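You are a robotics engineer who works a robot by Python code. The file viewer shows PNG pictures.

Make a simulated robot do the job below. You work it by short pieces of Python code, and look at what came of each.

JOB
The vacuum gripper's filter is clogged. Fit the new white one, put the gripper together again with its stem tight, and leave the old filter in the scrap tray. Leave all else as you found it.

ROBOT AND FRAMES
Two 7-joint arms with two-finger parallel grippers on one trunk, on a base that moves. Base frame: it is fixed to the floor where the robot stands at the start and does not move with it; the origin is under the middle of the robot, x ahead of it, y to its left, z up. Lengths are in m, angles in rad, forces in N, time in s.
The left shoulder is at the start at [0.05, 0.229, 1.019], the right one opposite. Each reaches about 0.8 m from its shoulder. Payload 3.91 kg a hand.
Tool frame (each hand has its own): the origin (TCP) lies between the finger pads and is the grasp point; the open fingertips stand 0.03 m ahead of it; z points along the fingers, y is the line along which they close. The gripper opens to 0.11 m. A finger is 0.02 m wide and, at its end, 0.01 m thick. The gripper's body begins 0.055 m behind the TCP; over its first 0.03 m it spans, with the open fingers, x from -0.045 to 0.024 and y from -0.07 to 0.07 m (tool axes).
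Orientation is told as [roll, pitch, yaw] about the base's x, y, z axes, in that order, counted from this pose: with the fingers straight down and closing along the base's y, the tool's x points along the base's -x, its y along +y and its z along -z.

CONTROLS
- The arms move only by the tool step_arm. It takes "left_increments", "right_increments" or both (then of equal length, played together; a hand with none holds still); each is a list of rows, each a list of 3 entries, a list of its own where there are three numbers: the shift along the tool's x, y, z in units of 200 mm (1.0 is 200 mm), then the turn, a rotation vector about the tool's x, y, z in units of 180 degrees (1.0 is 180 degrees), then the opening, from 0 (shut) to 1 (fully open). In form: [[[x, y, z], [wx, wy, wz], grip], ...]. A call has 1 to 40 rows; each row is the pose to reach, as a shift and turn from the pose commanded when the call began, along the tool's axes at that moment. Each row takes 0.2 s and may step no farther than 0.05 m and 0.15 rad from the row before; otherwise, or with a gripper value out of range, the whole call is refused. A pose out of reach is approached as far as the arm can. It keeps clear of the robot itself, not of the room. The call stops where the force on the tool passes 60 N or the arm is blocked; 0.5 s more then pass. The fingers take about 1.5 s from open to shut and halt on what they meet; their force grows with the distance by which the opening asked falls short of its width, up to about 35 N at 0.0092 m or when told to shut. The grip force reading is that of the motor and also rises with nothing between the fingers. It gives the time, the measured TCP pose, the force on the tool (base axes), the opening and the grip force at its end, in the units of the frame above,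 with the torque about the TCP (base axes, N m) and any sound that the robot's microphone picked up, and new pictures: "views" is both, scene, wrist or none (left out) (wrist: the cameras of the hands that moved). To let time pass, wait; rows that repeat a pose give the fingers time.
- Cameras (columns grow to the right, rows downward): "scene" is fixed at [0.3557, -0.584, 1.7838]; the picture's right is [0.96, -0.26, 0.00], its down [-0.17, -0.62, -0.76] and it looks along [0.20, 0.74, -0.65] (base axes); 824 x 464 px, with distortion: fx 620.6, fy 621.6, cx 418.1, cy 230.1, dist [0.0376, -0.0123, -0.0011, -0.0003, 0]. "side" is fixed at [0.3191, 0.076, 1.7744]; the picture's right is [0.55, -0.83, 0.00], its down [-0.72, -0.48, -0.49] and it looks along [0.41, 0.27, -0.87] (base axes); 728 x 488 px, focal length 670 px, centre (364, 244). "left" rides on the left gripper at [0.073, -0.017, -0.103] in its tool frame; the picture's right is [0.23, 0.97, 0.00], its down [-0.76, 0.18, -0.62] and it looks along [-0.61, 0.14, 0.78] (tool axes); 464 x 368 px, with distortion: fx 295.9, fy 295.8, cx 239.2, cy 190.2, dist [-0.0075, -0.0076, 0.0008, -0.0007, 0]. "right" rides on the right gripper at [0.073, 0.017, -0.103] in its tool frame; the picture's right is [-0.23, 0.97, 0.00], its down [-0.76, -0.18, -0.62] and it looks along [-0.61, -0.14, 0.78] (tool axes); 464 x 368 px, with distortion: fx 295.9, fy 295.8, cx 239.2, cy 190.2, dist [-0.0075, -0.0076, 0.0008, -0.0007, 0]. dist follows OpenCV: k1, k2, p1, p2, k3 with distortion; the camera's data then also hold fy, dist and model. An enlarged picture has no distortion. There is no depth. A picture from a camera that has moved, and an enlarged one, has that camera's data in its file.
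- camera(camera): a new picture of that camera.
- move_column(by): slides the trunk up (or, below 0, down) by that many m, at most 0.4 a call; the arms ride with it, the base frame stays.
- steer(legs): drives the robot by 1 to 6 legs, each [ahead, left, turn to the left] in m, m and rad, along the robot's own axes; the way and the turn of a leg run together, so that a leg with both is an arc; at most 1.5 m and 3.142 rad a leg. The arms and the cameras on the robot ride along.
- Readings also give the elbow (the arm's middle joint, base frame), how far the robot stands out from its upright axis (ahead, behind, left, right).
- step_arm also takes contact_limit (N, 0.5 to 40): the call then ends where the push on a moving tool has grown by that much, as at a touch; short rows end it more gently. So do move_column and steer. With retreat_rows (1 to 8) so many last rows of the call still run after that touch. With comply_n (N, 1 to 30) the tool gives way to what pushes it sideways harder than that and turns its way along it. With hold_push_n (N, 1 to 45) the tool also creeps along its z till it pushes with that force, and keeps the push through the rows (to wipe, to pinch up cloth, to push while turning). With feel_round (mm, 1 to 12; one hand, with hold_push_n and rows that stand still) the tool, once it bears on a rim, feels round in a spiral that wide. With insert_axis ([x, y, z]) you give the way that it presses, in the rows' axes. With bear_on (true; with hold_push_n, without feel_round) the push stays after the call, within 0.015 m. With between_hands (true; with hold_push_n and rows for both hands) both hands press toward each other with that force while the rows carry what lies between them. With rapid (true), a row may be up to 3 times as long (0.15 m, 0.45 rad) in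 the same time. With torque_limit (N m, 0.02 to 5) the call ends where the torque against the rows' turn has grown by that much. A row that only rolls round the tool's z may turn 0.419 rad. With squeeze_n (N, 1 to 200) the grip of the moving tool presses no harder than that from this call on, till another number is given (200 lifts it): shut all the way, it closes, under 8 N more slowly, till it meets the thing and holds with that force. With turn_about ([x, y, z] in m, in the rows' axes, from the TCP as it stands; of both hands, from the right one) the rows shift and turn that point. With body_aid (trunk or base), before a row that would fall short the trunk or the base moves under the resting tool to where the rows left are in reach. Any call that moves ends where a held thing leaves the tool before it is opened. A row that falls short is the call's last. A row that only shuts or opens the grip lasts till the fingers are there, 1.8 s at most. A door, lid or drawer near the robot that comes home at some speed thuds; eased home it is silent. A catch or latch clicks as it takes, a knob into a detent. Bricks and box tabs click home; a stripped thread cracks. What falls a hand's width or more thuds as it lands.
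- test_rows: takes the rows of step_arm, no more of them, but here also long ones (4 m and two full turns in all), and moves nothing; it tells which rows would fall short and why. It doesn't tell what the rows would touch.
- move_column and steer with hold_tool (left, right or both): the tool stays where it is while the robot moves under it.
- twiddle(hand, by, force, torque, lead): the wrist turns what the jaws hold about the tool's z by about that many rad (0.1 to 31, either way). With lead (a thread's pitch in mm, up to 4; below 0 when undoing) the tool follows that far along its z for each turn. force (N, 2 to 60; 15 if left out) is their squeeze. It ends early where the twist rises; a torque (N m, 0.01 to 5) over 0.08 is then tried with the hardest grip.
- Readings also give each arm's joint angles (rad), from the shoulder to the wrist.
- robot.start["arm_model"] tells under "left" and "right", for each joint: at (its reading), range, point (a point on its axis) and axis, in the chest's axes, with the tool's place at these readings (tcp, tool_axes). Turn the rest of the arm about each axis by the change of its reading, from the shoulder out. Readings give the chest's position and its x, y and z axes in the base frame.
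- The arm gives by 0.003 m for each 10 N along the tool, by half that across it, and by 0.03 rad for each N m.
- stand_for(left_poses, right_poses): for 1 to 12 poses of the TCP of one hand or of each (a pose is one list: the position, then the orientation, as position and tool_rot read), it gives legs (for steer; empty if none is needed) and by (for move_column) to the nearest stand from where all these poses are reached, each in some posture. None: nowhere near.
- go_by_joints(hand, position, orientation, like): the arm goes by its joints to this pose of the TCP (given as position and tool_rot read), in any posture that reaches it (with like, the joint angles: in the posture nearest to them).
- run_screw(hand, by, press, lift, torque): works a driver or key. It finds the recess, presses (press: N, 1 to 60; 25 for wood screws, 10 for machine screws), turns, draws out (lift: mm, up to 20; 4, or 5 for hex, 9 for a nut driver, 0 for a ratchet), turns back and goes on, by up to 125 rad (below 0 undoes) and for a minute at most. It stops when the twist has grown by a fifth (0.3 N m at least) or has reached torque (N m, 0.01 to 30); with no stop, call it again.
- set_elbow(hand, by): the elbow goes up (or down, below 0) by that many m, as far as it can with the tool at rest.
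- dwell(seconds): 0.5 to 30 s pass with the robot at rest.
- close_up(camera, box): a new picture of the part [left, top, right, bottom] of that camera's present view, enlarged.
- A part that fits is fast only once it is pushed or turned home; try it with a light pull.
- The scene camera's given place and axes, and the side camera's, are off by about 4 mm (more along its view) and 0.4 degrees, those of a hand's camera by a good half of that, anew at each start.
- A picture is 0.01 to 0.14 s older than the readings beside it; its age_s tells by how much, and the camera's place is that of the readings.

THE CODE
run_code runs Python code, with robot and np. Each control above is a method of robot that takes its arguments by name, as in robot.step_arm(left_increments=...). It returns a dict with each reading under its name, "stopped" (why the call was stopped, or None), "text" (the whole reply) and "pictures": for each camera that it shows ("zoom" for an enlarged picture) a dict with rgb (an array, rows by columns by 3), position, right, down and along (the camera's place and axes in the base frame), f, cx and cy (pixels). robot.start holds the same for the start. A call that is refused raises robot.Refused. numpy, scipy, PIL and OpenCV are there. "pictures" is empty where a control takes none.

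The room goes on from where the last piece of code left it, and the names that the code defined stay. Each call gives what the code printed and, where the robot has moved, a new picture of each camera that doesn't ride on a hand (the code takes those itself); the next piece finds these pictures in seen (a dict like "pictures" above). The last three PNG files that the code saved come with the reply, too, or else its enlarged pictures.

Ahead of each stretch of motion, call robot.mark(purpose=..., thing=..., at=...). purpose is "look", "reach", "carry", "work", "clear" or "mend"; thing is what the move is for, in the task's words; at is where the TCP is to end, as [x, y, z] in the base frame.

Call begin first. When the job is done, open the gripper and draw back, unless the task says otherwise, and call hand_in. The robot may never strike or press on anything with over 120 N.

Request:
begin()

```text
The code runs in /workdir/runs/start0.
time_s: 0.0
left_position: [0.3263, 0.4768, 1.1696]
left_tool_rot: [0.001, 0.0, 0.0]
left_ft_force: [-0.3, -0.3, -0.8]
left_ft_torque: [0.0, 0.01, -0.04]
left_width: 0.11
left_grip_force: 0.1
left_joint angles: [0.051, 2.258, 0.314, 1.337, 2.225, -2.011, 0.014]
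left_elbow: [0.0614, 0.4666, 1.2218]
right_position: [0.3488, 0.0427, 1.1122]
right_tool_rot: [0.002, 0.0, 0.0]
right_ft_force: [-0.3, 0.4, 0.0]
right_ft_torque: [0.03, -0.02, 0.03]
right_width: 0.1101
right_grip_force: 0.1
right_joint angles: [2.037, 0.044, -1.187, 1.396, -1.136, 2.011, -1.599]
right_elbow: [0.3247, -0.2237, 1.1678]
trunk travel left (down, up): [-0.239, 0.264]
robot x, y, heading: [-0.002, 0.0031, -0.003]
stands out: [0.4, 0.295, 0.547, 0.295]
chest position: [0.0004, -0.0001, 1.0191]
chest axes: [[1.0, 0.0, 0.0], [0.0, 1.0, 0.0], [0.0, 0.0, 1.0]]
at 0 s; pictures: scene, side
```

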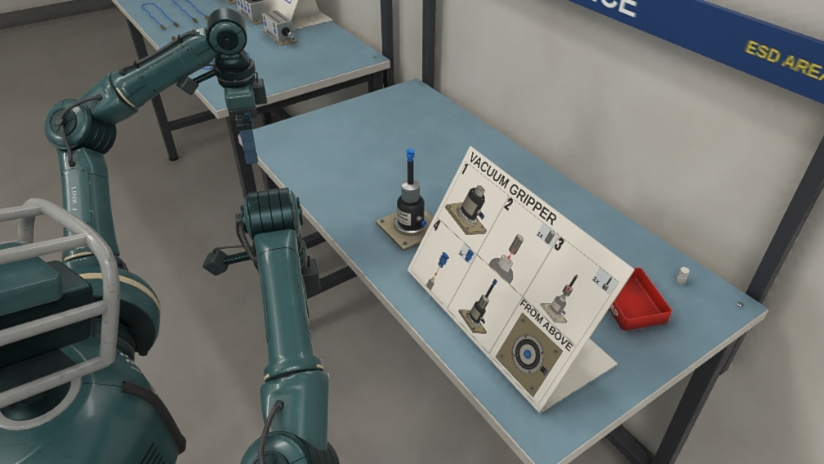

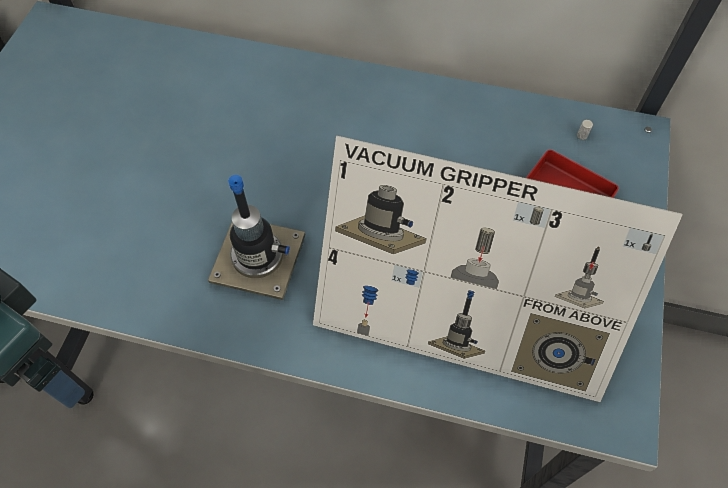

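```python
from PIL import Image
import json
def save(p,name):
    Image.fromarray(p['rgb']).save(name)
print(robot.start.keys())
print(robot.start['arm_model'])
r=robot.close_up(camera='side',box=[310,130,690,410]); save(r['pictures']['zoom'],'a.png'); print(r['text'])
r=robot.close_up(camera='side',box=[180,165,340,305]); save(r['pictures']['zoom'],'b.png')
r=robot.close_up(camera='scene',box=[350,140,470,255]); save(r['pictures']['zoom'],'c.png')
print({k:v for k,v in r['pictures']['zoom'].items() if k!='rgb'})
```

```text
dict_keys(['stopped', 'text', 'time_s', 'left_position', 'left_tool_rot', 'left_ft_force', 'left_ft_torque', 'left_width', 'left_grip_force', 'left_joint angles', 'left_elbow', 'right_position', 'right_tool_rot', 'right_ft_force', 'right_ft_torque', 'right_width', 'right_grip_force', 'right_joint angles', 'right_elbow', 'trunk travel left (down, up)', 'robot x, y, heading', 'stands out', 'chest position', 'chest axes', 'pictures', 'arm_model'])
{'left': {'at': [0.04992, 2.25881, 0.31486, 1.33745, 2.22495, -2.0101, 0.01414], 'range': [[-1.15192, 2.96706], [-0.40143, 2.56563], [-2.56563, 2.56563], [0.03491, 2.51327], [-2.86234, 2.86234], [-2.00713, 2.00713], [-3.00197, 3.00197]], 'point': [[0.05, 0.1646, 0.0], [0.05, 0.229, 0.0], [0.0471, 0.3008, 0.059], [0.0589, 0.4646, 0.2023], [0.1409, 0.4793, 0.2542], [0.3255, 0.4767, 0.3409], [0.3255, 0.4767, 0.2859]], 'axis': [[0.0, -1.0, 0.0], [0.9988, 0.0, 0.0499], [0.0317, -0.7726, -0.6342], [0.346, 0.6037, -0.7182], [-0.905, 0.0127, -0.4253], [-0.014, -0.9999, 0.0], [0.0, 0.0, 1.0]], 'slides': [False, False, False, False, False, False, False], 'tcp': [0.3255, 0.4767, 0.1509], 'tool_axes': [[-1.0, -0.0001, 0.0], [-0.0001, 1.0, 0.0], [0.0, 0.0, -1.0]]}, 'right': {'at': [2.03697, 0.04451, -1.18735, 1.39644, -1.13673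, 2.00992, -1.5989], 'range': [[-1.15192, 2.96706], [-0.40143, 2.56563], [-2.56563, 2.56563], [0.03491, 2.51327], [-2.86234, 2.86234], [-2.00713, 2.00713], [-3.00197, 3.00197]], 'point': [[0.05, -0.1646, 0.0], [0.05, -0.229, 0.0], [0.133, -0.2331, 0.0418], [0.324, -0.2243, 0.1463], [0.3445, -0.1415, 0.1947], [0.3496, 0.0431, 0.2815], [0.3497, 0.0431, 0.2265]], 'axis': [[0.0, -1.0, 0.0], [0.4495, 0.0, -0.8933], [0.8924, -0.0445, 0.4491], [-0.4317, -0.3738, 0.8209], [0.0253, 0.9047, 0.4253], [-0.9996, 0.0283, -0.0005], [0.0005, 0.0001, -1.0]], 'slides': [False, False, False, False, False, False, False], 'tcp': [0.3497, 0.0431, 0.0915], 'tool_axes': [[-1.0, 0.0002, -0.0005], [0.0002, 1.0, 0.0001], [0.0005, 0.0001, -1.0]]}}
1.74 times; it has an f, cx and cy of its own
{'position': array([ 0.3557, -0.584 ,  1.7838]), 'right': array([ 0.9649, -0.2627,  0.    ]), 'down': array([-0.17  , -0.6244, -0.7624]), 'along': array([ 0.2003,  0.7356, -0.6471]), 'f': 2488.8, 'cx': 444.3, 'cy': 360.0, 'age_s': 0.05}
at 0 s; pictures: a.png, b.png, c.png
```

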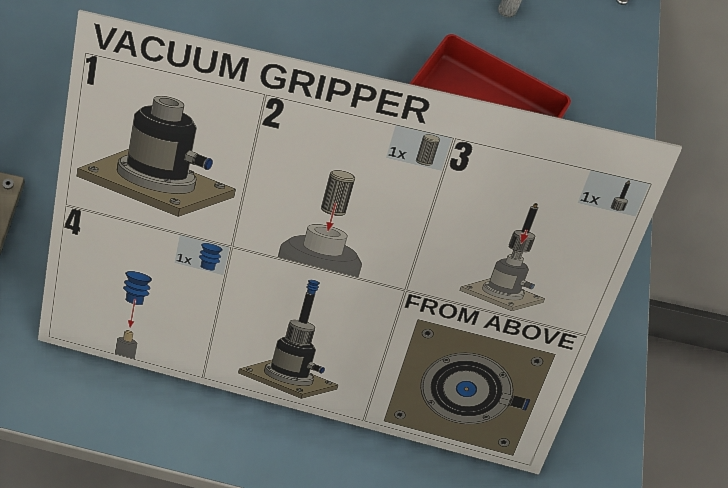

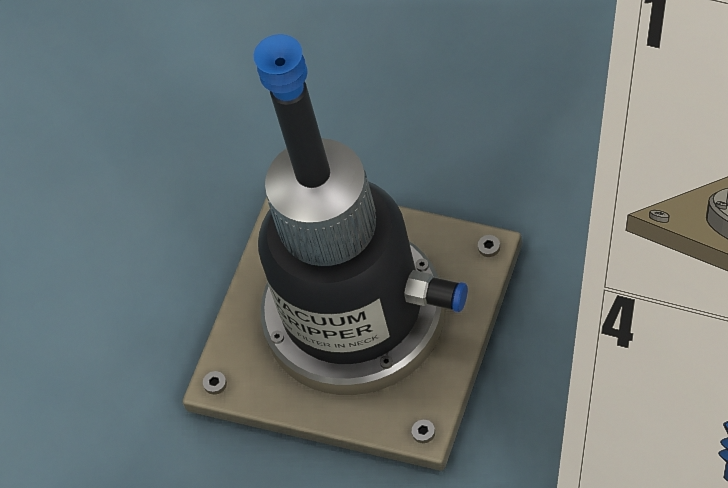

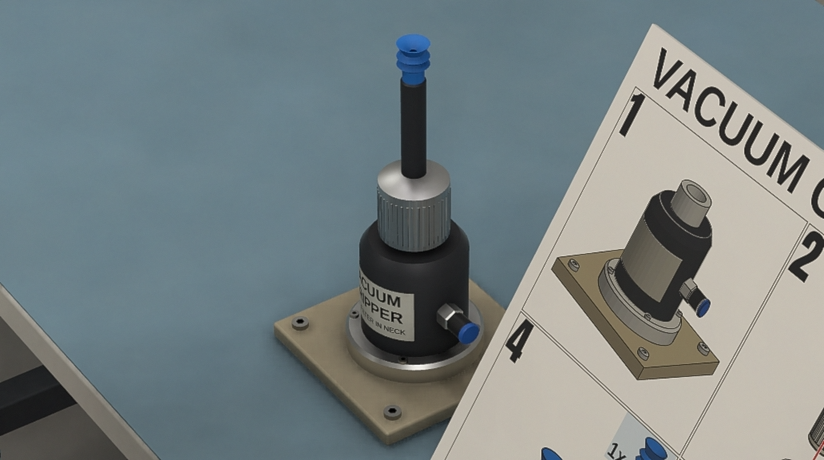

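```python
r=robot.close_up(camera='side',box=[430,185,680,325]); save(r['pictures']['zoom'],'a.png'); 
r=robot.close_up(camera='side',box=[510,100,670,210]); save(r['pictures']['zoom'],'b.png'); zs_f=r['pictures']['zoom']
r=robot.close_up(camera='scene',box=[590,245,760,345]); save(r['pictures']['zoom'],'c.png'); zc_f=r['pictures']['zoom']
```

```text
at 0 s; pictures: a.png, b.png, c.png
```

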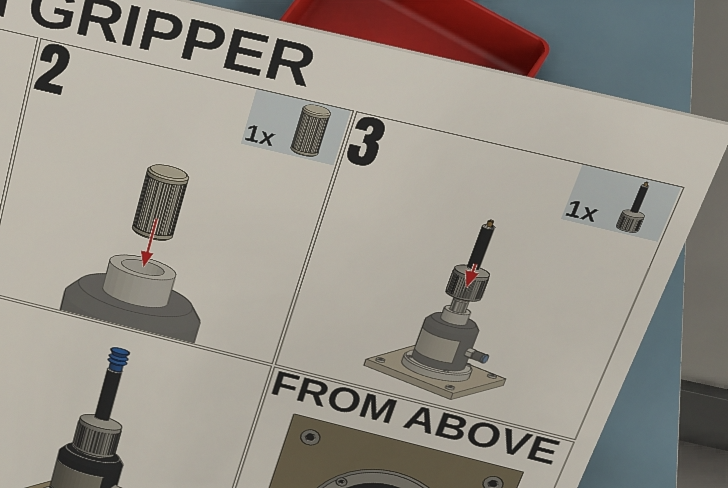

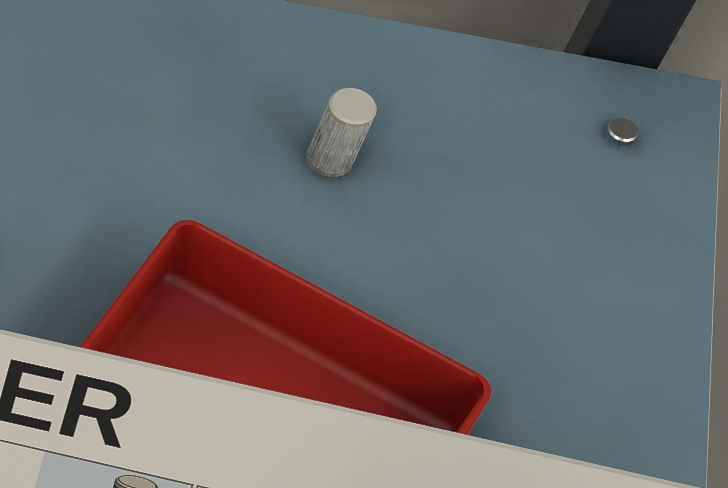

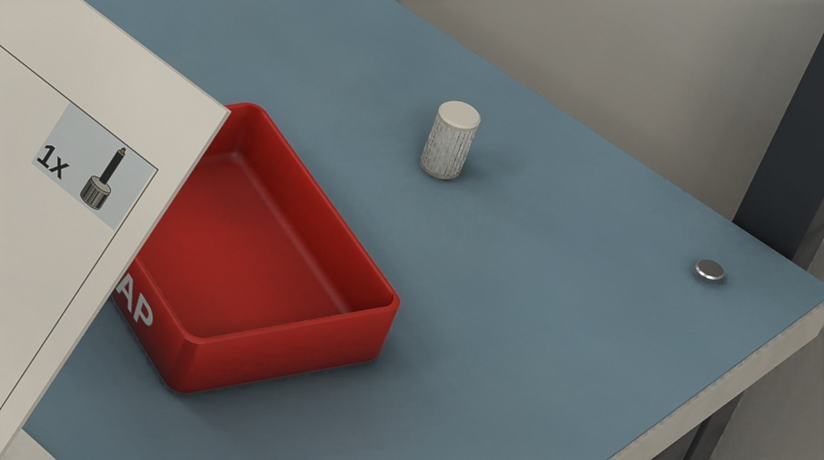

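```python
import cv2
def ray(p,u,v):
    f=p['f']; fy=p.get('fy',f)
    if p.get('dist') is not None and np.any(p.get('dist')):
        K=np.array([[f,0,p['cx']],[0,fy,p['cy']],[0,0,1.]])
        x,y=cv2.undistortPoints(np.array([[[u,v]]],float),K,np.array(p['dist'],float))[0,0]
    else:
        x=(u-p['cx'])/f; y=(v-p['cy'])/fy
    d=np.array(p['right'])*x+np.array(p['down'])*y+np.array(p['along'])
    return np.array(p['position'],float),d/np.linalg.norm(d)
def tri(*rays):
    A=np.zeros((3,3));b=np.zeros(3)
    for o,d in rays:
        M=np.eye(3)-np.outer(d,d);A+=M;b+=M@o
    x=np.linalg.solve(A,b)
    return x,[float(np.linalg.norm(np.cross(x-o,d))) for o,d in rays]
def onz(r,z):
    o,d=r; return o+d*(z-o[2])/d[2]
def proj(p,X):
    d=np.array(X)-np.array(p['position'])
    x=d@np.array(p['right'])/(d@np.array(p['along'])); y=d@np.array(p['down'])/(d@np.array(p['along']))
    if p.get('dist') is not None and np.any(p.get('dist')):
        k1,k2,p1,p2,k3=p['dist']; r2=x*x+y*y; s=1+k1*r2+k2*r2*r2+k3*r2**3
        x,y=x*s+2*p1*x*y+p2*(r2+2*x*x), y*s+p1*(r2+2*y*y)+2*p2*x*y
    return np.array([p['cx']+p['f']*x,p['cy']+p.get('fy',p['f'])*y])
np.set_printoptions(precision=4,suppress=True)
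S=robot.start['pictures']['scene']; D=robot.start['pictures']['side']
print({k:v for k,v in S.items() if k!='rgb'});print({k:v for k,v in D.items() if k!='rgb'})
print('filter top',tri(ray(zs_f,352.5,105.5),ray(zc_f,459,114)))
print('bolt',tri(ray(zs_f,623,129),ray(zc_f,710,269)))
print('tray corner far left',tri(ray(zs_f,185,221),ray(zc_f,251,103)))
print('tray corner far right',tri(ray(zs_f,490,385),ray(zc_f,399,300)))
print('card TL',tri(ray(D,336,136),ray(S,471,146)))
print('card TR',tri(ray(D,682,213),ray(S,635,268)))
print('card BL',tri(ray(D,314,325),ray(S,408,270)))
print('card BR',tri(ray(D,600,401),ray(S,540,412)))
print('cup top',tri(ray(D,236,181),ray(S,411,152)))
zs_g=robot.close_up(camera='side',box=[185,170,315,260])['pictures']['zoom']; save(zs_g,'a.png')
zc_g=robot.close_up(camera='scene',box=[340,143,480,222])['pictures']['zoom']; save(zc_g,'b.png')
```

```text
{'position': array([ 0.3557, -0.584 ,  1.7838]), 'right': array([ 0.9649, -0.2627,  0.    ]), 'down': array([-0.17  , -0.6244, -0.7624]), 'along': array([ 0.2003,  0.7356, -0.6471]), 'f': 620.6, 'cx': 418.1, 'cy': 230.1, 'fy': 621.6, 'dist': array([ 0.0376, -0.0123, -0.0011, -0.0003,  0.    ]), 'model': 'radial', 'age_s': 0.05}
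{'position': array([0.3191, 0.076 , 1.7744]), 'right': array([ 0.5548, -0.832 ,  0.    ]), 'down': array([-0.7229, -0.4821, -0.495 ]), 'along': array([ 0.4118,  0.2746, -0.8689]), 'f': 670.4, 'cx': 364.0, 'cy': 244.0, 'age_s': 0.041}
filter top (array([1.1371, 0.1705, 0.8881]), [0.005180689110370638, 0.005180689110370848])
bolt (array([1.213 , 0.0807, 0.8581]), [0.005152660805319342, 0.005152660805319247])
tray corner far left (array([1.0486, 0.1987, 0.8914]), [0.005611989881796475, 0.005611989881795979])
tray corner far right (array([1.0449, 0.0757, 0.8906]), [0.0042358140059672415, 0.004235814005967682])
card TL (array([0.7347, 0.3968, 1.1173]), [0.0042294311460424365, 0.0042294311460421815])
card TR (array([0.8647, 0.0002, 1.1177]), [0.003219428003216025, 0.003219428003216117])
card BL (array([0.5928, 0.3501, 0.8569]), [0.005692212215570873, 0.005692212215570944])
card BR (array([ 0.723 , -0.0465,  0.8552]), [0.0043344411372084335, 0.004334441137208437])
cup top (array([0.6369, 0.4887, 1.0624]), [0.005325155331836145, 0.005325155331836218])
at 0 s; pictures: a.png, b.png
```

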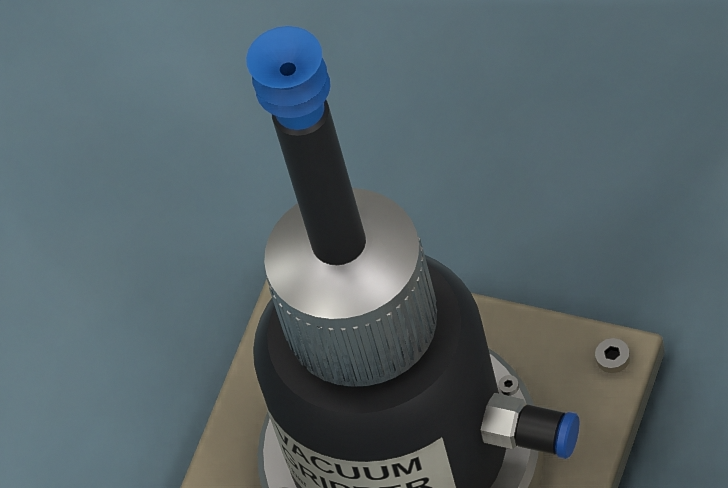

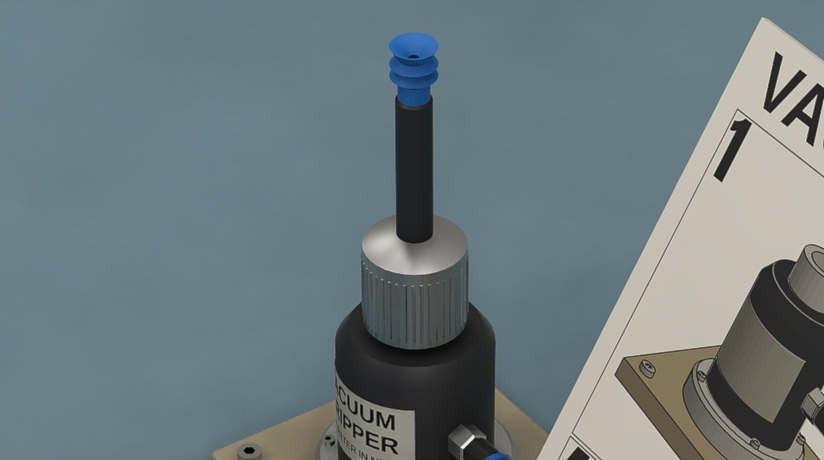

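```python
L0=robot.camera(camera='left')['pictures']['left']; R0=robot.camera(camera='right')['pictures']['right']
Image.fromarray(np.hstack([L0['rgb'],R0['rgb']])).resize((1392,552)).save('a.png')
print({k:v for k,v in L0.items() if k!='rgb'})
zc_l=robot.close_up(camera='scene',box=[130,50,350,174])['pictures']['zoom']; save(zc_l,'b.png')
zs_r=robot.close_up(camera='side',box=[0,270,220,418])['pictures']['zoom']; save(zs_r,'c.png')
print(proj(zc_l,robot.start['left_position']),proj(zs_r,robot.start['right_position']))
for s in (-1,1):
    print(proj(zc_l,np.array(robot.start['left_position'])+[0,s*.055,-.03]),proj(zs_r,np.array(robot.start['right_position'])+[0,s*.055,-.03]))
```

```text
{'position': array([0.2527, 0.4605, 1.274 ]), 'right': array([-0.2268,  0.9739,  0.001 ]), 'down': array([0.7615, 0.1766, 0.6236]), 'along': array([ 0.6072,  0.1422, -0.7818]), 'f': 295.9, 'cx': 239.2, 'cy': 190.2, 'fy': 295.8, 'dist': array([-0.0075, -0.0076,  0.0008, -0.0007,  0.    ]), 'model': 'radial', 'age_s': 0.029}
[464.5458 293.2986] [1369.036  1146.1751]
[482.4773 401.3099] [1537.5045 1278.3899]
[466.8673 289.9065] [1194.5748 1022.712 ]
at 0 s; pictures: a.png, b.png, c.png
```

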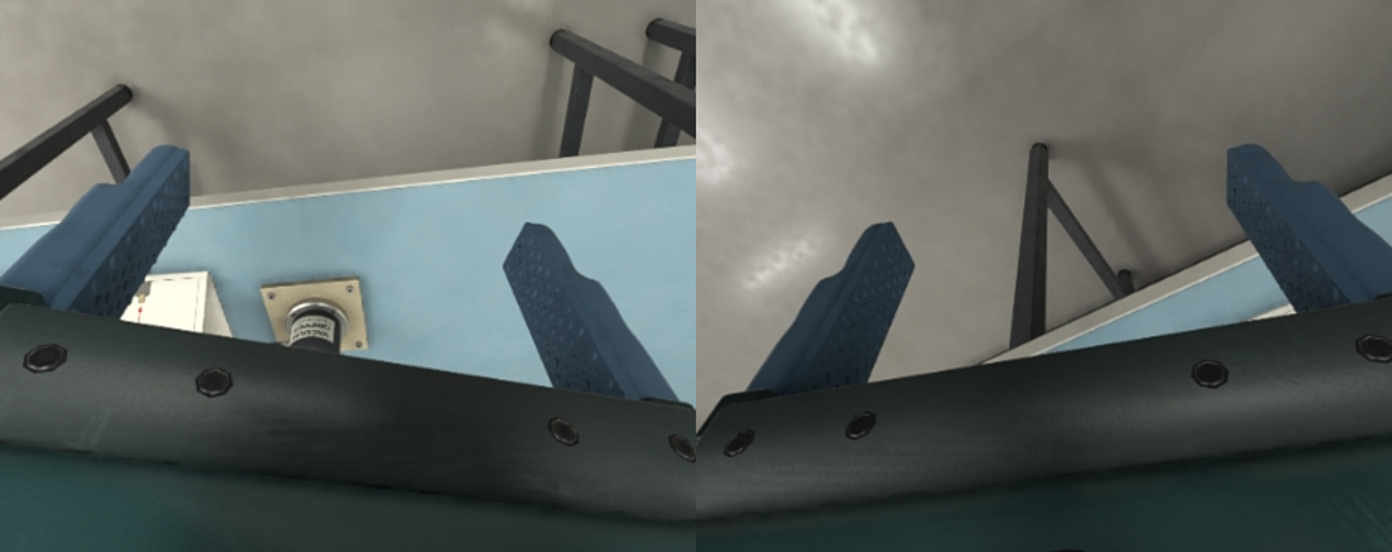

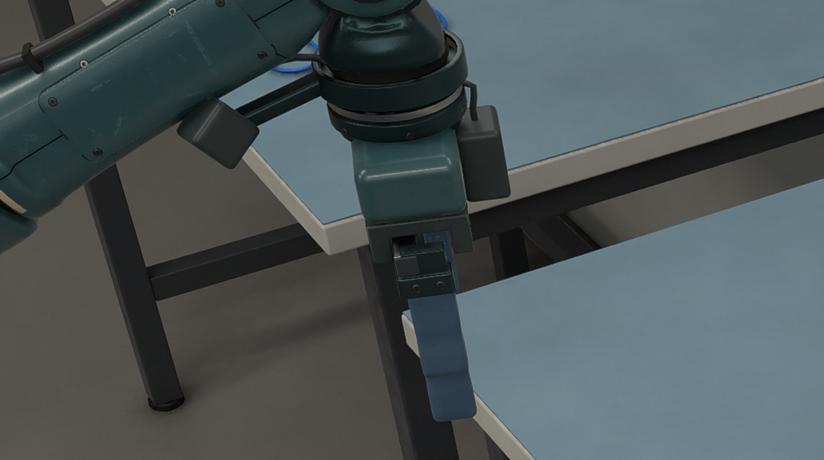

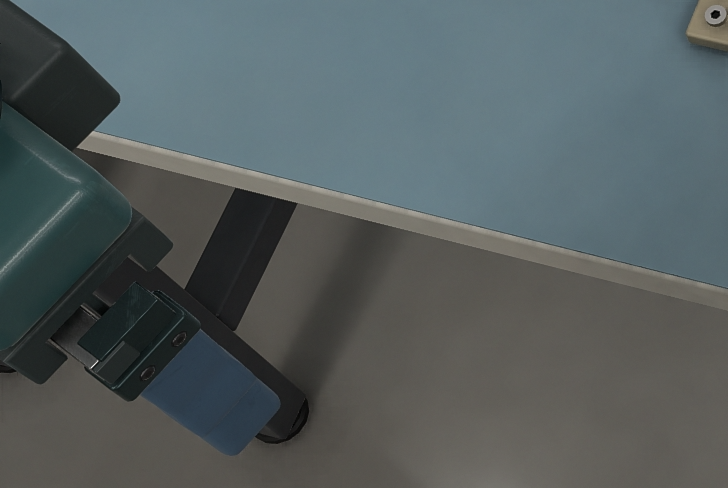

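```python
zl_p=robot.close_up(camera='left',box=[160,170,260,249])['pictures']['zoom']; 
Image.fromarray(zl_p['rgb']).resize((928,736),Image.BICUBIC).save('a.png'); print(zl_p['rgb'].shape)
zs_p=robot.close_up(camera='side',box=[195,215,320,299])['pictures']['zoom']; save(zs_p,'b.png')
zc_p=robot.close_up(camera='scene',box=[340,197,480,276])['pictures']['zoom']; save(zc_p,'c.png')
P=np.array(robot.start['left_position'])
for s in (-1,1):
  for dx in (-.01,.01):
    for yy in (.055,.065):
      X=P+[dx,s*yy,-.03]; print(s,dx,yy,proj(zc_l,X),proj(zs_r,X),proj(L0,X)*1.5)
```

```text
(374, 464, 3)
-1 -0.01 0.055 [462.0544 404.2662] [209.4569 426.4902] [191.2698 150.1315]
-1 -0.01 0.065 [463.4541 415.2138] [233.8421 445.2618] [158.1222 143.1432]
-1 0.01 0.055 [502.8291 398.3639] [259.467  371.1401] [191.3097 205.8213]
-1 0.01 0.065 [504.4858 409.2353] [283.7546 389.4407] [160.8165 199.8785]
1 -0.01 0.055 [447.7628 292.4868] [-45.6967 230.0741] [516.7796 219.7553]
1 -0.01 0.065 [446.5563 283.0501] [-67.7657 213.0855] [543.0148 225.4374]
1 0.01 0.055 [485.9097 287.3345] [  5.1774 179.5346] [493.2303 265.152 ]
1 0.01 0.065 [484.481  277.9588] [-16.8303 162.9519] [517.8046 270.0172]
at 0 s; pictures: a.png, b.png, c.png
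```

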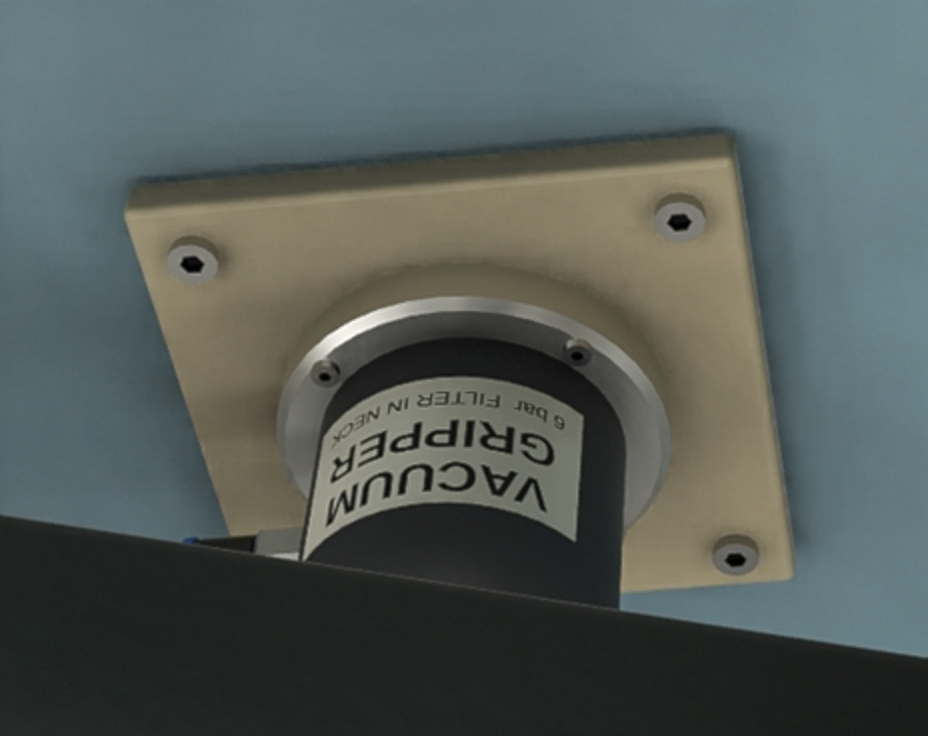

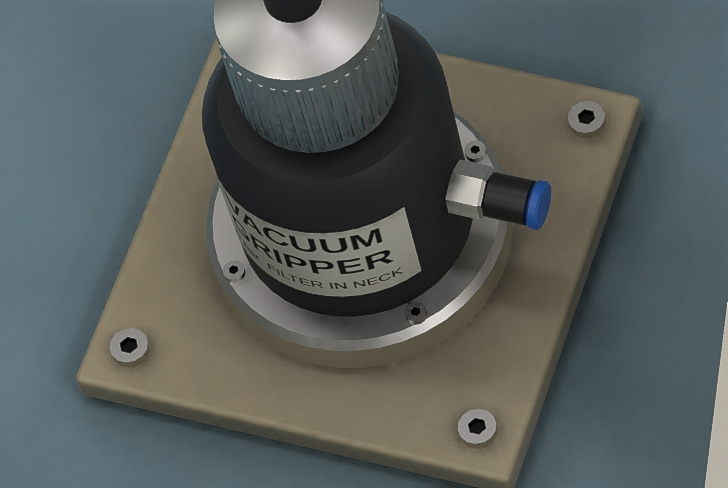

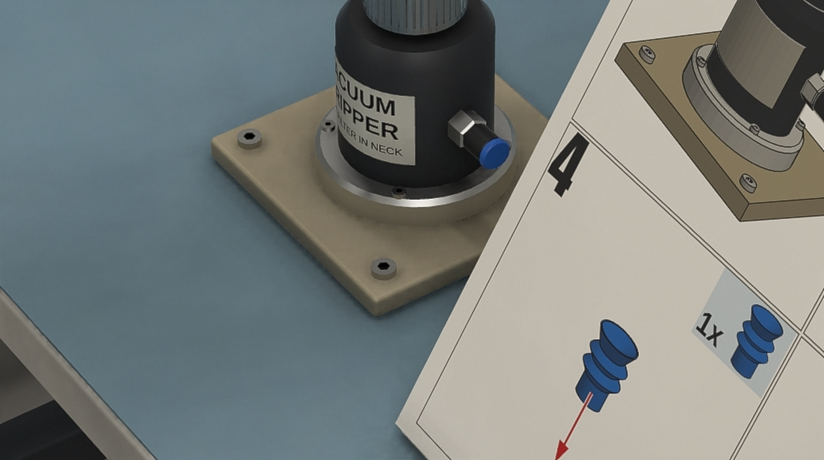

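```python
from scipy.optimize import least_squares
from scipy.spatial.transform import Rotation as Rot
def corr(p,c):
    q=dict(p); Rm=Rot.from_rotvec(c[3:6]).as_matrix()
    q['position']=np.array(p['position'])+c[:3]
    for k in('right','down','along'): q[k]=Rm@np.array(p[k])
    return q
def lz(u,v): return ((u+.5)/2-.5,(v+.5)/1.968-.5)
obs={ # name: [(cam,pic,u,v,sig_px)]
'sFL':[(0,zc_p,249,136.5,1),(1,zs_p,129,345,1),(2,zl_p,*lz(679.5,222),1)],
'sFR':[(0,zc_p,383.5,266,1),(1,zs_p,477,426,1),(2,zl_p,*lz(192,264),1)],
'rL':[(0,zc_p,328,124.5,1),(1,zs_p,233.5,269.5,1),(2,zl_p,*lz(577,355.5),1)],
'rR':[(0,zc_p,399,190,1),(1,zs_p,415.5,311,1),(2,zl_p,*lz(324.5,376),1)],
'filt':[(0,zc_f,459,114,1),(1,zs_f,352.5,105.5,1)],
'bolt':[(0,zc_f,710,269,1.5),(1,zs_f,623,129,1.5)],
'cup':[(0,zc_g,413.5,45.5,1),(1,zs_g,284.5,57.5,1)],
'cTL':[(0,S,471,146,1),(1,D,336,136,1)],
'cTR':[(0,S,635,268,1),(1,D,682,213,1)],
'cBL':[(0,S,408,270,1),(1,D,314,325,1)],
'cBR':[(0,S,540,412,1),(1,D,600,401,1)],
'ftip':[(0,zc_l,455,420,3),(1,zs_r,258,431,3)],
}
names=list(obs)
X0=np.array([tri(*[ray(o[1],o[2],o[3]) for o in obs[n]])[0] for n in names])
def res(x):
    c=x[:18].reshape(3,6); X=x[18:].reshape(-1,3); r=[]
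    for i,n in enumerate(names):
        for cam,p,u,v,s in obs[n]: r+=list((proj(corr(p,c[cam]),X[i])-[u,v])/s)
    for k,(a,b) in enumerate([(.005,.007),(.005,.007),(.0028,.005)]):
        r+=list(c[k,:3]/a)+list(c[k,3:]/b)
    g=lambda n:X[names.index(n)]
    r+=list((g('ftip')-(P+[0,-.063,-.029]))/.002)
    r+=[(g('sFL')[2]-g('sFR')[2])/.0003,(g('cTL')[2]-g('cTR')[2])/.001,(g('cBL')[2]-g('cBR')[2])/.001]
    return np.array(r)
sol=least_squares(res,np.r_[np.zeros(18),X0.ravel()],x_scale=.001)
C=sol.x[:18].reshape(3,6); XX=dict(zip(names,sol.x[18:].reshape(-1,3)))
print(C,sol.cost)
for n in names: print(n,XX[n])
zs=XX['sFL'][2]
sBR=onz(ray(corr(zs_p,C[1]),586,117),zs); sBL=onz(ray(corr(zl_p,C[2]),*lz(736,559)),zs)
print(sBR,sBL,(sBR+XX['sFL'])/2,(sBL+XX['sFR'])/2)
zt=XX['cBL'][2]-.002
for uv in [(0,302),(657,465),(670,118),(40,3)]: print('table',onz(ray(corr(D,C[1]),*uv),zt))
for uv in [(251,103),(399,300),(192,343)]: print('tray',onz(ray(corr(zc_f,C[0]),*uv),zt+.035))
ax=XX['cup'][:2]
g=corr(zc_g,C[0])
def hz(p,u,v,r,ax):
    # height of the near point of a circle radius r about the axis
    o,d=ray(p,u,v); h=np.linalg.norm(ax-o[:2])-r
    return o[2]+d[2]*h/np.linalg.norm(d[:2])
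def wd(p,w,z): return w/p['f']*((np.r_[ax,z]-p['position'])@p['along'])
print('cup d',wd(g,50,1.06),'cup foot',wd(g,32,1.04),'stem',wd(g,37,1.02),'nut',wd(g,107,.97),'body',wd(g,160,.92))
print('stem top',hz(g,414,107,.006,ax),'stem bottom',hz(g,414,243,.007,ax),'nut edge',hz(g,414,274,.02,ax),'knurl top',hz(g,414,285,.02,ax),'nut bottom',hz(g,414,349,.02,ax))
gf=corr(zc_f,C[0]); 
print('filter d',43/gf['f']*((XX['filt']-gf['position'])@gf['along']),'bottom',hz(gf,440,179,.009,XX['filt'][:2]))
```

```text
[[ 0.0019  0.0008 -0.0013  0.003  -0.0058 -0.0071]
 [ 0.0033  0.0011  0.0031  0.0023  0.002   0.0006]
 [ 0.0007  0.0002  0.0002  0.0003 -0.0011  0.0004]] 2.5677379553102595
sFL [0.5852 0.5273 0.8606]
sFR [0.6174 0.4362 0.8606]
rL [0.6147 0.5134 0.8714]
rR [0.6314 0.4656 0.8719]
filt [1.154  0.1759 0.8808]
bolt [1.2306 0.085  0.8503]
cup [0.6463 0.4971 1.0616]
cTL [0.7458 0.404  1.1142]
cTR [0.8755 0.0027 1.1144]
cBL [0.6026 0.3569 0.8523]
cBR [ 0.7316 -0.0436  0.8523]
ftip [0.3251 0.4134 1.1402]
[0.7083 0.4684 0.8606] [0.6758 0.5598 0.8606] [0.6468 0.4978 0.8606] [0.6466 0.498  0.8606]
table [0.369  0.7767 0.8503]
table [ 0.6939 -0.1429  0.8503]
table [1.2756 0.0625 0.8503]
table [0.8623 1.2222 0.8503]
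tray [1.063  0.2035 0.8853]
tray [1.0592 0.0795 0.8853]
tray [0.9623 0.0812 0.8853]
cup d 0.018230275996888055 cup foot 0.011781103147042688 stem 0.013753396789839056 nut 0.04072401919896642 body 0.06231731100624343
stem top 1.038864490396803 stem bottom 0.9781154437432691 nut edge 0.9731814911635683 knurl top 0.9680441853507166 nut bottom 0.9376522946320002
filter d 0.019562343924033245 bottom 0.8481593312627393
at 0 s; pictures: none, as the robot has not moved
```

```python
th=np.radians(19.46); U=np.array([np.cos(th),np.sin(th),0]); W=np.array([-np.sin(th),np.cos(th),0]); Z=np.array([0,0,1.])
def bench(X): X=np.array(X); return np.array([X@U,X@W,X[2]])
def world(u,w,z): return U*u+W*w+Z*z
print('right front foot',bench(onz(ray(R0,(1040-696)/1.5,147/1.5),0)),bench(onz(ray(L0,125/1.5,94/1.5),0)))
print('left front foot',bench(onz(ray(L0,558/1.5,40/1.5),0)))
z1=robot.close_up(camera='scene',box=[0,180,500,464])['pictures']['zoom']
im=z1['rgb'].copy(); g=corr(z1,C[0])
for z,rr,col in [(0.85,.2,(255,0,0)),(0.6,.2,(255,255,0)),(0.25,.295,(0,255,0)),(0.0,.295,(0,255,255))]:
    pts=np.array([proj(g,[rr*np.cos(a),rr*np.sin(a),z]) for a in np.linspace(0,6.283,60)]).astype(np.int32)
    cv2.polylines(im,[pts],True,col,1)
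Image.fromarray(im).save('a.png')
G=np.array([0.6466,0.4977,0]); F=np.array([1.154,0.1759,0]); T=np.array([1.0126,0.1423,0])
r=robot.stand_for(left_poses=[[G[0],G[1],1.10,0,0,0.5],[G[0],G[1],0.995,0,0,0.5]],right_poses=[[G[0],G[1],0.98,0,0,1.2],[F[0],F[1],0.89,0,0,.3],[T[0],T[1],0.9,0,0,.3]])
print(r['text'])
r=robot.test_rows(right_increments=[[[-0.5,-1,0],[0,0,0],1]])
print(r)
```

```text
right front foot [ 0.6589 -0.3239 -0.    ] [ 0.6632 -0.3231  0.    ]
left front foot [0.6591 0.8354 0.    ]
legs: None
by: None
{'stopped': None, 'text': 'every row is in reach', 'every row is in reach': '', 'pictures': {}}
at 0 s; pictures: scene, side, a.png
```

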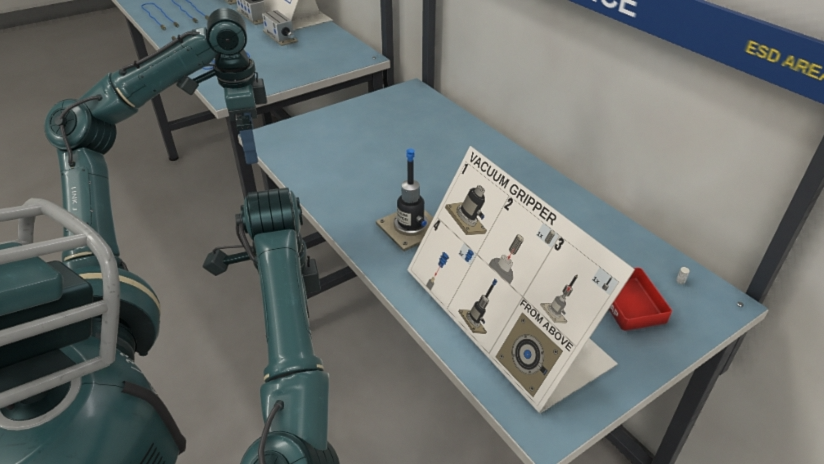

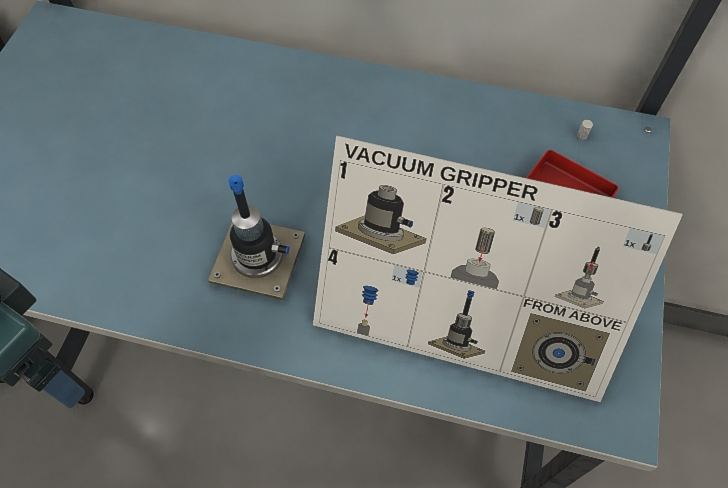

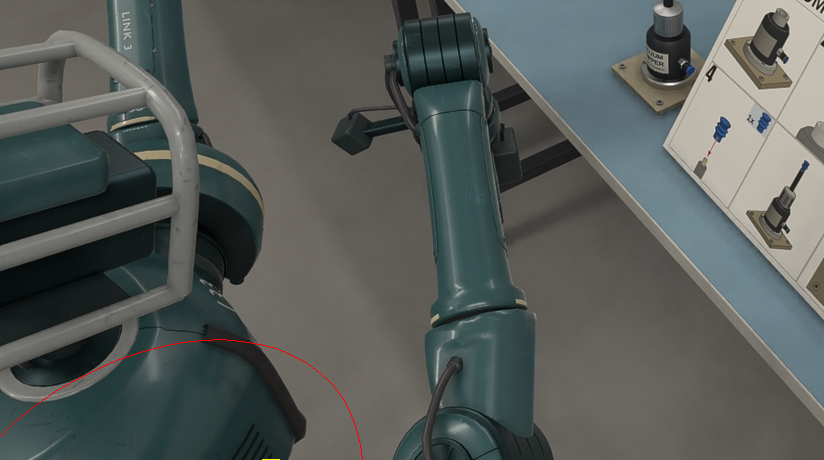

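```python
def sf(**k):
    r=robot.stand_for(**k); print(r['text'].replace('\n',' | '))
    if r['legs']:
        x=np.zeros(2);h=0
        for a,b,t in r['legs']:
            n=50
            for i in range(n):
                h+=t/n/2; x+=np.array([np.cos(h)*a-np.sin(h)*b,np.sin(h)*a+np.cos(h)*b])/n; h+=t/n/2
        print('   ->',x,h,bench([*x,0]),np.degrees(h-th))
sf(right_poses=[[F[0],F[1],0.89,0,0,.3]])
sf(right_poses=[[T[0],T[1],0.9,0,0,.3]])
sf(left_poses=[[F[0],F[1],0.89,0,0,.3]])
sf(right_poses=[[F[0],F[1],0.89,0,-.5,.3]])
sf(right_poses=[[G[0],G[1],0.98,0,0,1.2],[F[0],F[1],0.89,0,0,.3],[T[0],T[1],0.9,0,0,.3]])
sf(left_poses=[[G[0],G[1],1.10,0,0,0.5],[G[0],G[1],0.995,0,0,0.5]],right_poses=[[G[0],G[1],0.98,0,0,1.2]])
sf(left_poses=[[G[0],G[1],1.10,0,0,0.5],[G[0],G[1],0.995,0,0,0.5]],right_poses=[[G[0],G[1],0.98,0,0,1.2],[T[0],T[1],0.9,0,0,.3]])
for uu in (.9,.95,1.0,1.05,1.1):
    print(uu); sf(left_poses=[[*world(uu,.4,.95),0,0,.3]])
```

```text
legs: [[0.375, 0.075, 0.0], [0.0, 0.0, 1.571]] | by: 0.0
   -> [0.375 0.075] 1.570999999999996 [ 0.3786 -0.0542  0.    ] 70.5516696150521
legs: [[0.375, 0.225, 0.0], [0.0, 0.0, 0.524]] | by: 0.0
   -> [0.375 0.225] 0.524000000000001 [0.4285 0.0872 0.    ] 10.562988464855195
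legs: [[0.825, -0.45, 0.0]] | by: 0.0
   -> [ 0.825 -0.45 ] 0.0 [ 0.628  -0.6991  0.    ] -19.46
legs: [[0.375, 0.075, 0.0], [0.0, 0.0, 1.047]] | by: 0.0
   -> [0.375 0.075] 1.0469999999999986 [ 0.3786 -0.0542  0.    ] 40.528681150197116
legs: [[0.375, 0.075, 0.0], [0.0, 0.0, 1.571]] | by: 0.0
   -> [0.375 0.075] 1.570999999999996 [ 0.3786 -0.0542  0.    ] 70.5516696150521
legs: [[0.225, 0.45, 0.0]] | by: 0.2
   -> [0.225 0.45 ] 0.0 [0.3621 0.3493 0.    ] -19.46
legs: [[0.375, 0.15, 0.0], [0.0, 0.0, 0.524]] | by: 0.1
   -> [0.375 0.15 ] 0.524000000000001 [0.4036 0.0165 0.    ] 10.562988464855195
0.9
legs: [[0.3, 0.15, 0.0]] | by: 0.0
   -> [0.3  0.15] 0.0 [0.3328 0.0415 0.    ] -19.46
0.95
legs: [[0.375, 0.15, 0.0]] | by: 0.0
   -> [0.375 0.15 ] 0.0 [0.4036 0.0165 0.    ] -19.46
1.0
legs: [[0.3, 0.375, 0.0]] | by: 0.0
   -> [0.3   0.375] 0.0 [0.4078 0.2536 0.    ] -19.46
1.05
legs: [[0.3, 0.375, 0.0], [0.0, 0.0, -0.262]] | by: 0.0
   -> [0.3   0.375] -0.2620000000000005 [0.4078 0.2536 0.    ] -34.4714942324276
1.1
legs: [[0.3, 0.375, 0.0], [0.0, 0.0, -0.262]] | by: 0.1
   -> [0.3   0.375] -0.2620000000000005 [0.4078 0.2536 0.    ] -34.4714942324276
at 0 s; pictures: scene, side
```

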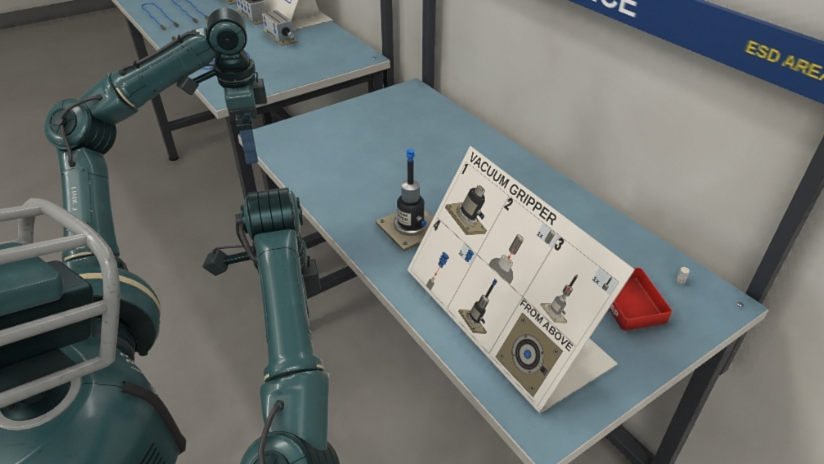

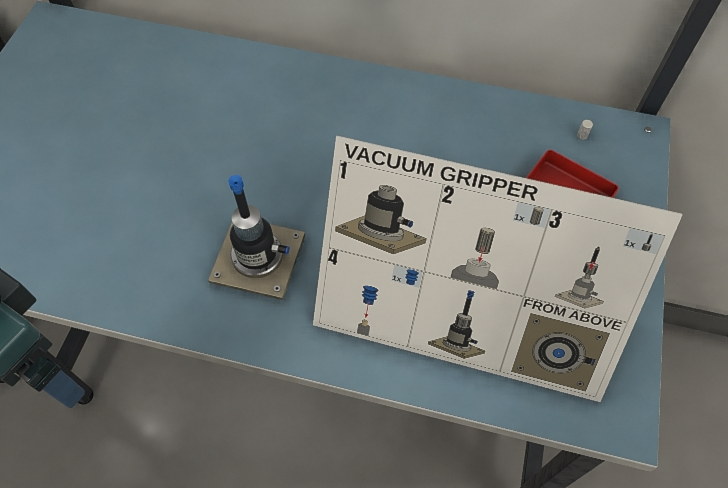

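```python
AM=robot.start['arm_model']
R00=np.array([[-1,0,0],[0,1,0],[0,0,-1.]])
def Rtool(rpy): return Rot.from_euler('xyz',rpy).as_matrix()@R00
def rpy_of(Rm): return Rot.from_matrix(Rm@R00.T).as_euler('xyz')
def rod(a,t):
    K=np.array([[0,-a[2],a[1]],[a[2],0,-a[0]],[-a[1],a[0],0]]); return np.eye(3)+np.sin(t)*K+(1-np.cos(t))*K@K
AMn={h:(np.array(AM[h]['at']),np.array(AM[h]['point']),np.array(AM[h]['axis'])/np.linalg.norm(AM[h]['axis'],axis=1)[:,None],np.array(AM[h]['tcp']),np.array(AM[h]['tool_axes']).T,np.array(AM[h]['range'])) for h in AM}
def fk(h,q):
    at,pt,axs,tcp,ta,rg=AMn[h]; Rm=np.eye(3); t=np.zeros(3); pts=[]
    for i in range(7):
        pts.append(Rm@pt[i]+t)
        Ri=rod(axs[i],q[i]-at[i]); t=t+Rm@(pt[i]-Ri@pt[i]); Rm=Rm@Ri
    return Rm@tcp+t,Rm@ta,np.array(pts)
def fkw(h,q,st):
    Rc=rod(Z,st[3]); p,Rm,pts=fk(h,q); c=np.array(st[:3]); return Rc@p+c,Rc@Rm,pts@Rc.T+c
cBL,cBR,cTL=XX['cBL'],XX['cBR'],XX['cTL']
e1=cBR-cBL; l1=np.linalg.norm(e1); e1/=l1; e2=cTL-cBL; e2-=e1*(e2@e1); l2=np.linalg.norm(e2); e2/=l2
def dcard(Pp):
    d=np.atleast_2d(Pp)-cBL; a=np.clip(d@e1,0,l1); b=np.clip(d@e2,0,l2)
    return np.linalg.norm(d-a[:,None]*e1-b[:,None]*e2,axis=1).min()
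def clear(h,q,st):
    p,Rm,pts=fkw(h,q,st); s=np.linspace(0,1,15)[:,None]
    seg=lambda a,b:a+(b-a)*s
    return np.array([dcard(seg(pts[1],pts[3])),dcard(seg(pts[3],pts[5])),dcard(seg(pts[5],p+Rm[:,2]*.03)),dcard(p+Rm@[.08,-.017 if h=='left' else .017,-.11])])
def ik(h,pos,Rm,st,q0,ez=None,wq=.002):
    rg=AMn[h][5]
    def f(q):
        p,R_,pts=fkw(h,q,st)
        r=[*(p-pos),*(Rot.from_matrix(R_@Rm.T).as_rotvec()*.3),*((q-q0)*wq)]
        if ez is not None: r.append((pts[3][2]-ez)*.05)
        return r
    s=least_squares(f,np.clip(q0,rg[:,0]+1e-3,rg[:,1]-1e-3),bounds=(rg[:,0],rg[:,1]))
    return s.x,np.linalg.norm(s.fun[:6])
q=AMn['right'][0].copy()
for q4 in (.035,.2,.3,.5,.7,1.0): 
    q[3]=q4; pts=fk('right',q)[2]; print(q4,np.linalg.norm(pts[5]-pts[1]))
best=[]
for u in (.38,.40):
  for w in np.arange(-.1,.16,.02):
    for hd in range(20,75,5):
      for cz in (1.2,1.24,1.27):
        c=world(u,w,cz); Rc=rod(Z,th+np.radians(hd))
        sl=c+Rc@[.05,.229,0]; sr=c+Rc@[.05,-.229,0]
        d=[np.linalg.norm(sr-(F+Z*1.08)),np.linalg.norm(sl-(G+Z*1.185)),np.linalg.norm(sl-world(.69,.38,1.07))]
        best.append((max(d),u,w,hd,cz,*d,np.linalg.norm(sr-(G+Z*1.17))))
for u in (.38,.40):
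  for cz in (1.2,1.24,1.27):
    print(np.array(sorted(b for b in best if b[1]==u and b[4]==cz)[:2]))
```

```text
0.035 0.610676715518257
0.2 0.6110072899685466
0.3 0.6091843237290181
0.5 0.6009800493679647
0.7 0.5867726789079397
1.0 0.55453270743573
[[ 0.5702  0.38   -0.04   55.      1.2     0.5702  0.5677  0.546   0.425 ]
 [ 0.5719  0.38   -0.1    50.      1.2     0.5719  0.5646  0.556   0.5003]]
[[ 0.5772  0.38   -0.06   55.      1.24    0.5772  0.5748  0.5661  0.4477]
 [ 0.5799  0.38   -0.04   55.      1.24    0.5799  0.5702  0.5569  0.4297]]
[[ 0.5854  0.38   -0.08   55.      1.27    0.5843  0.5837  0.5854  0.4713]
 [ 0.5863  0.38   -0.06   55.      1.27    0.5863  0.5784  0.5758  0.4534]]
[[ 0.5509  0.4    -0.04   55.      1.2     0.5509  0.5482  0.5289  0.417 ]
 [ 0.5524  0.4    -0.1    50.      1.2     0.5524  0.5456  0.5398  0.4932]]
[[ 0.5582  0.4    -0.06   55.      1.24    0.5582  0.5555  0.5496  0.4401]
 [ 0.561   0.4    -0.08   55.      1.24    0.5561  0.561   0.5596  0.4585]]
[[ 0.5675  0.4    -0.06   55.      1.27    0.5675  0.5593  0.5596  0.4458]
 [ 0.5695  0.4    -0.08   55.      1.27    0.5655  0.5647  0.5695  0.464 ]]
at 0 s; pictures: none, as the robot has not moved
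```

```python
st=np.r_[world(.39,-.03,1.265),th+np.radians(53)]
print(st)
qR=AMn['right'][0]; qL=AMn['left'][0]
for name,pos,yaw in [('G',G+Z*.985,1.3),('Gup',G+Z*1.2,1.3),('T',T+Z*.90,.6),('F',F+Z*.893,.4),('Fup',F+Z*1.17,.4),('wait',world(.80,.0,1.22),1.5)]:
    for ez in (1.1,1.2,1.3,1.45):
        q,e=ik('right',pos,Rtool([0,0,yaw]),st,qR,ez,wq=.0003)
        print(name,ez,q.round(2),round(e,4),bench(fkw('right',q,st)[2][3]).round(3),clear('right',q,st).round(3))
for name,pos,yaw in [('G',G+Z*.993,.34),('Gup',G+Z*1.13,.34),('cup',world(.72,.39,.885),.34)]:
    q,e=ik('left',pos,Rtool([0,0,yaw]),st,qL)
    print(name,q.round(2),round(e,4),bench(fkw('left',q,st)[2][3]).round(3),clear('left',q,st).round(3))
g=corr(zc_l,C[0])
for uv in [(178,130),(215,97),(232,168),(510,195),(497,108)]:
    o,d=ray(g,*uv); 
    for yy in (P[1]-.035,P[1]-.005): print(uv,o+d*(yy-o[1])/d[1]-P)
```

```text
[0.3777 0.1016 1.265  1.2647]
G 1.1 [ 0.9   0.5  -0.96  1.72 -2.13  1.86 -2.23] 0.0 [ 0.847 -0.029  1.1  ] [0.002 0.004 0.121 0.116]
G 1.2 [ 1.32  0.62 -1.52  1.72 -1.79  1.5  -2.08] 0.0 [ 0.888 -0.024  1.2  ] [0.096 0.073 0.12  0.116]
G 1.3 [ 1.73  0.54 -2.08  1.72 -1.49  1.14 -2.05] 0.0 [0.883 0.002 1.3  ] [0.178 0.113 0.12  0.116]
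G 1.45 [ 2.05  0.27 -2.57  1.72 -1.05  0.74 -2.21] 0.0001 [0.826 0.049 1.389] [0.244 0.142 0.12  0.116]
Gup 1.1 [ 1.53  0.54 -1.11  1.68 -1.56  2.01 -2.05] 0.0005 [0.884 0.004 1.262] [0.149 0.156 0.148 0.24 ]
Gup 1.2 [ 1.53  0.54 -1.11  1.68 -1.56  2.01 -2.05] 0.0002 [0.884 0.004 1.263] [0.149 0.157 0.148 0.24 ]
Gup 1.3 [ 1.68  0.59 -1.32  1.68 -1.44  1.87 -2.06] 0.0 [ 0.888 -0.01   1.3  ] [0.178 0.194 0.148 0.24 ]
Gup 1.45 [ 2.32  0.48 -2.2   1.68 -0.93  1.33 -2.27] 0.0 [ 0.835 -0.035  1.45 ] [0.26  0.299 0.148 0.24 ]
T 1.1 [ 2.53  2.27 -2.45  1.65 -2.13  1.57 -2.83] 0.0 [ 0.741 -0.352  1.1  ] [0.092 0.019 0.175 0.132]
T 1.2 [ 2.06  1.97 -2.41  1.65 -1.8   1.21 -2.67] 0.0 [ 0.781 -0.374  1.2  ] [0.127 0.063 0.175 0.132]
T 1.3 [ 0.73  1.78 -1.51  1.65 -1.44  0.79 -2.65] 0.0 [ 0.831 -0.336  1.299] [0.183 0.121 0.175 0.132]
T 1.45 [-0.53  2.01 -0.71  1.66 -0.75  0.4  -3.  ] 0.0003 [ 0.876 -0.241  1.36 ] [0.217 0.148 0.175 0.132]
F 1.1 [ 0.19  1.12  0.04  0.77 -2.06  1.42 -3.  ] 0.0003 [ 0.853 -0.26   1.137] [0.033 0.035 0.32  0.262]
F 1.2 [ 0.56  1.35 -0.98  0.77 -1.4   1.16 -2.96] 0.0 [ 0.874 -0.265  1.201] [0.095 0.099 0.32  0.262]
F 1.3 [ 1.16  1.38 -1.88  0.78 -1.07  1.03 -3.  ] 0.0007 [ 0.885 -0.253  1.228] [0.121 0.128 0.32  0.262]
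F 1.45 [ 1.26  1.38 -2.01  0.79 -1.03  1.01 -3.  ] 0.0019 [ 0.886 -0.252  1.233] [0.125 0.132 0.318 0.261]
Fup 1.1 [ 0.72  1.42 -0.08  0.96 -2.07  2.01 -2.93] 0.0004 [ 0.876 -0.275  1.241] [0.131 0.136 0.32  0.289]
Fup 1.2 [ 0.72  1.42 -0.09  0.96 -2.07  2.01 -2.94] 0.0001 [ 0.876 -0.274  1.242] [0.131 0.137 0.32  0.289]
Fup 1.3 [ 2.83  1.51 -2.57  0.96 -1.68  1.82 -2.87] 0.0001 [ 0.865 -0.294  1.288] [0.17  0.178 0.32  0.29 ]
Fup 1.45 [ 2.82  1.5  -2.57  0.95 -1.67  1.82 -2.88] 0.0008 [ 0.865 -0.293  1.29 ] [0.171 0.18  0.32  0.29 ]
wait 1.1 [ 1.53  1.4  -0.91  2.34 -1.12  2.01 -2.34] 0.0006 [ 0.886 -0.255  1.274] [0.158 0.171 0.083 0.23 ]
wait 1.2 [ 1.54  1.4  -0.92  2.34 -1.11  2.01 -2.34] 0.0002 [ 0.886 -0.255  1.275] [0.159 0.171 0.083 0.23 ]
wait 1.3 [ 2.14  1.43 -1.56  2.34 -1.09  1.92 -2.39] 0.0 [ 0.878 -0.269  1.299] [0.178 0.192 0.083 0.23 ]
wait 1.45 [ 2.97  1.35 -2.45  2.33 -1.05  1.77 -2.46] 0.0006 [ 0.86  -0.286  1.34 ] [0.208 0.228 0.083 0.23 ]
G [-1.15  2.57  1.05  2.05  1.74 -0.83  0.44] 0.2401 [0.264 0.44  1.366] [0.596 0.4   0.255 0.381]
Gup [-1.15  2.57  1.32  1.98  1.86 -1.08  0.42] 0.2091 [0.265 0.439 1.37 ] [0.596 0.418 0.267 0.398]
cup [-1.15  2.57  0.76  1.9   1.73 -0.67  0.22] 0.2186 [0.262 0.442 1.361] [0.596 0.429 0.32  0.415]
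(178, 130) [-0.0968 -0.035   0.1256]
(178, 130) [-0.1006 -0.005   0.1114]
(215, 97) [-0.0777 -0.035   0.1393]
(215, 97) [-0.0809 -0.005   0.1254]
(232, 168) [-0.0781 -0.035   0.1041]
(232, 168) [-0.0813 -0.005   0.0892]
(510, 195) [ 0.043  -0.035   0.0731]
(510, 195) [ 0.0434 -0.005   0.0573]
(497, 108) [ 0.0438 -0.035   0.1182]
(497, 108) [ 0.0441 -0.005   0.1037]
at 0 s; pictures: none, as the robot has not moved
```

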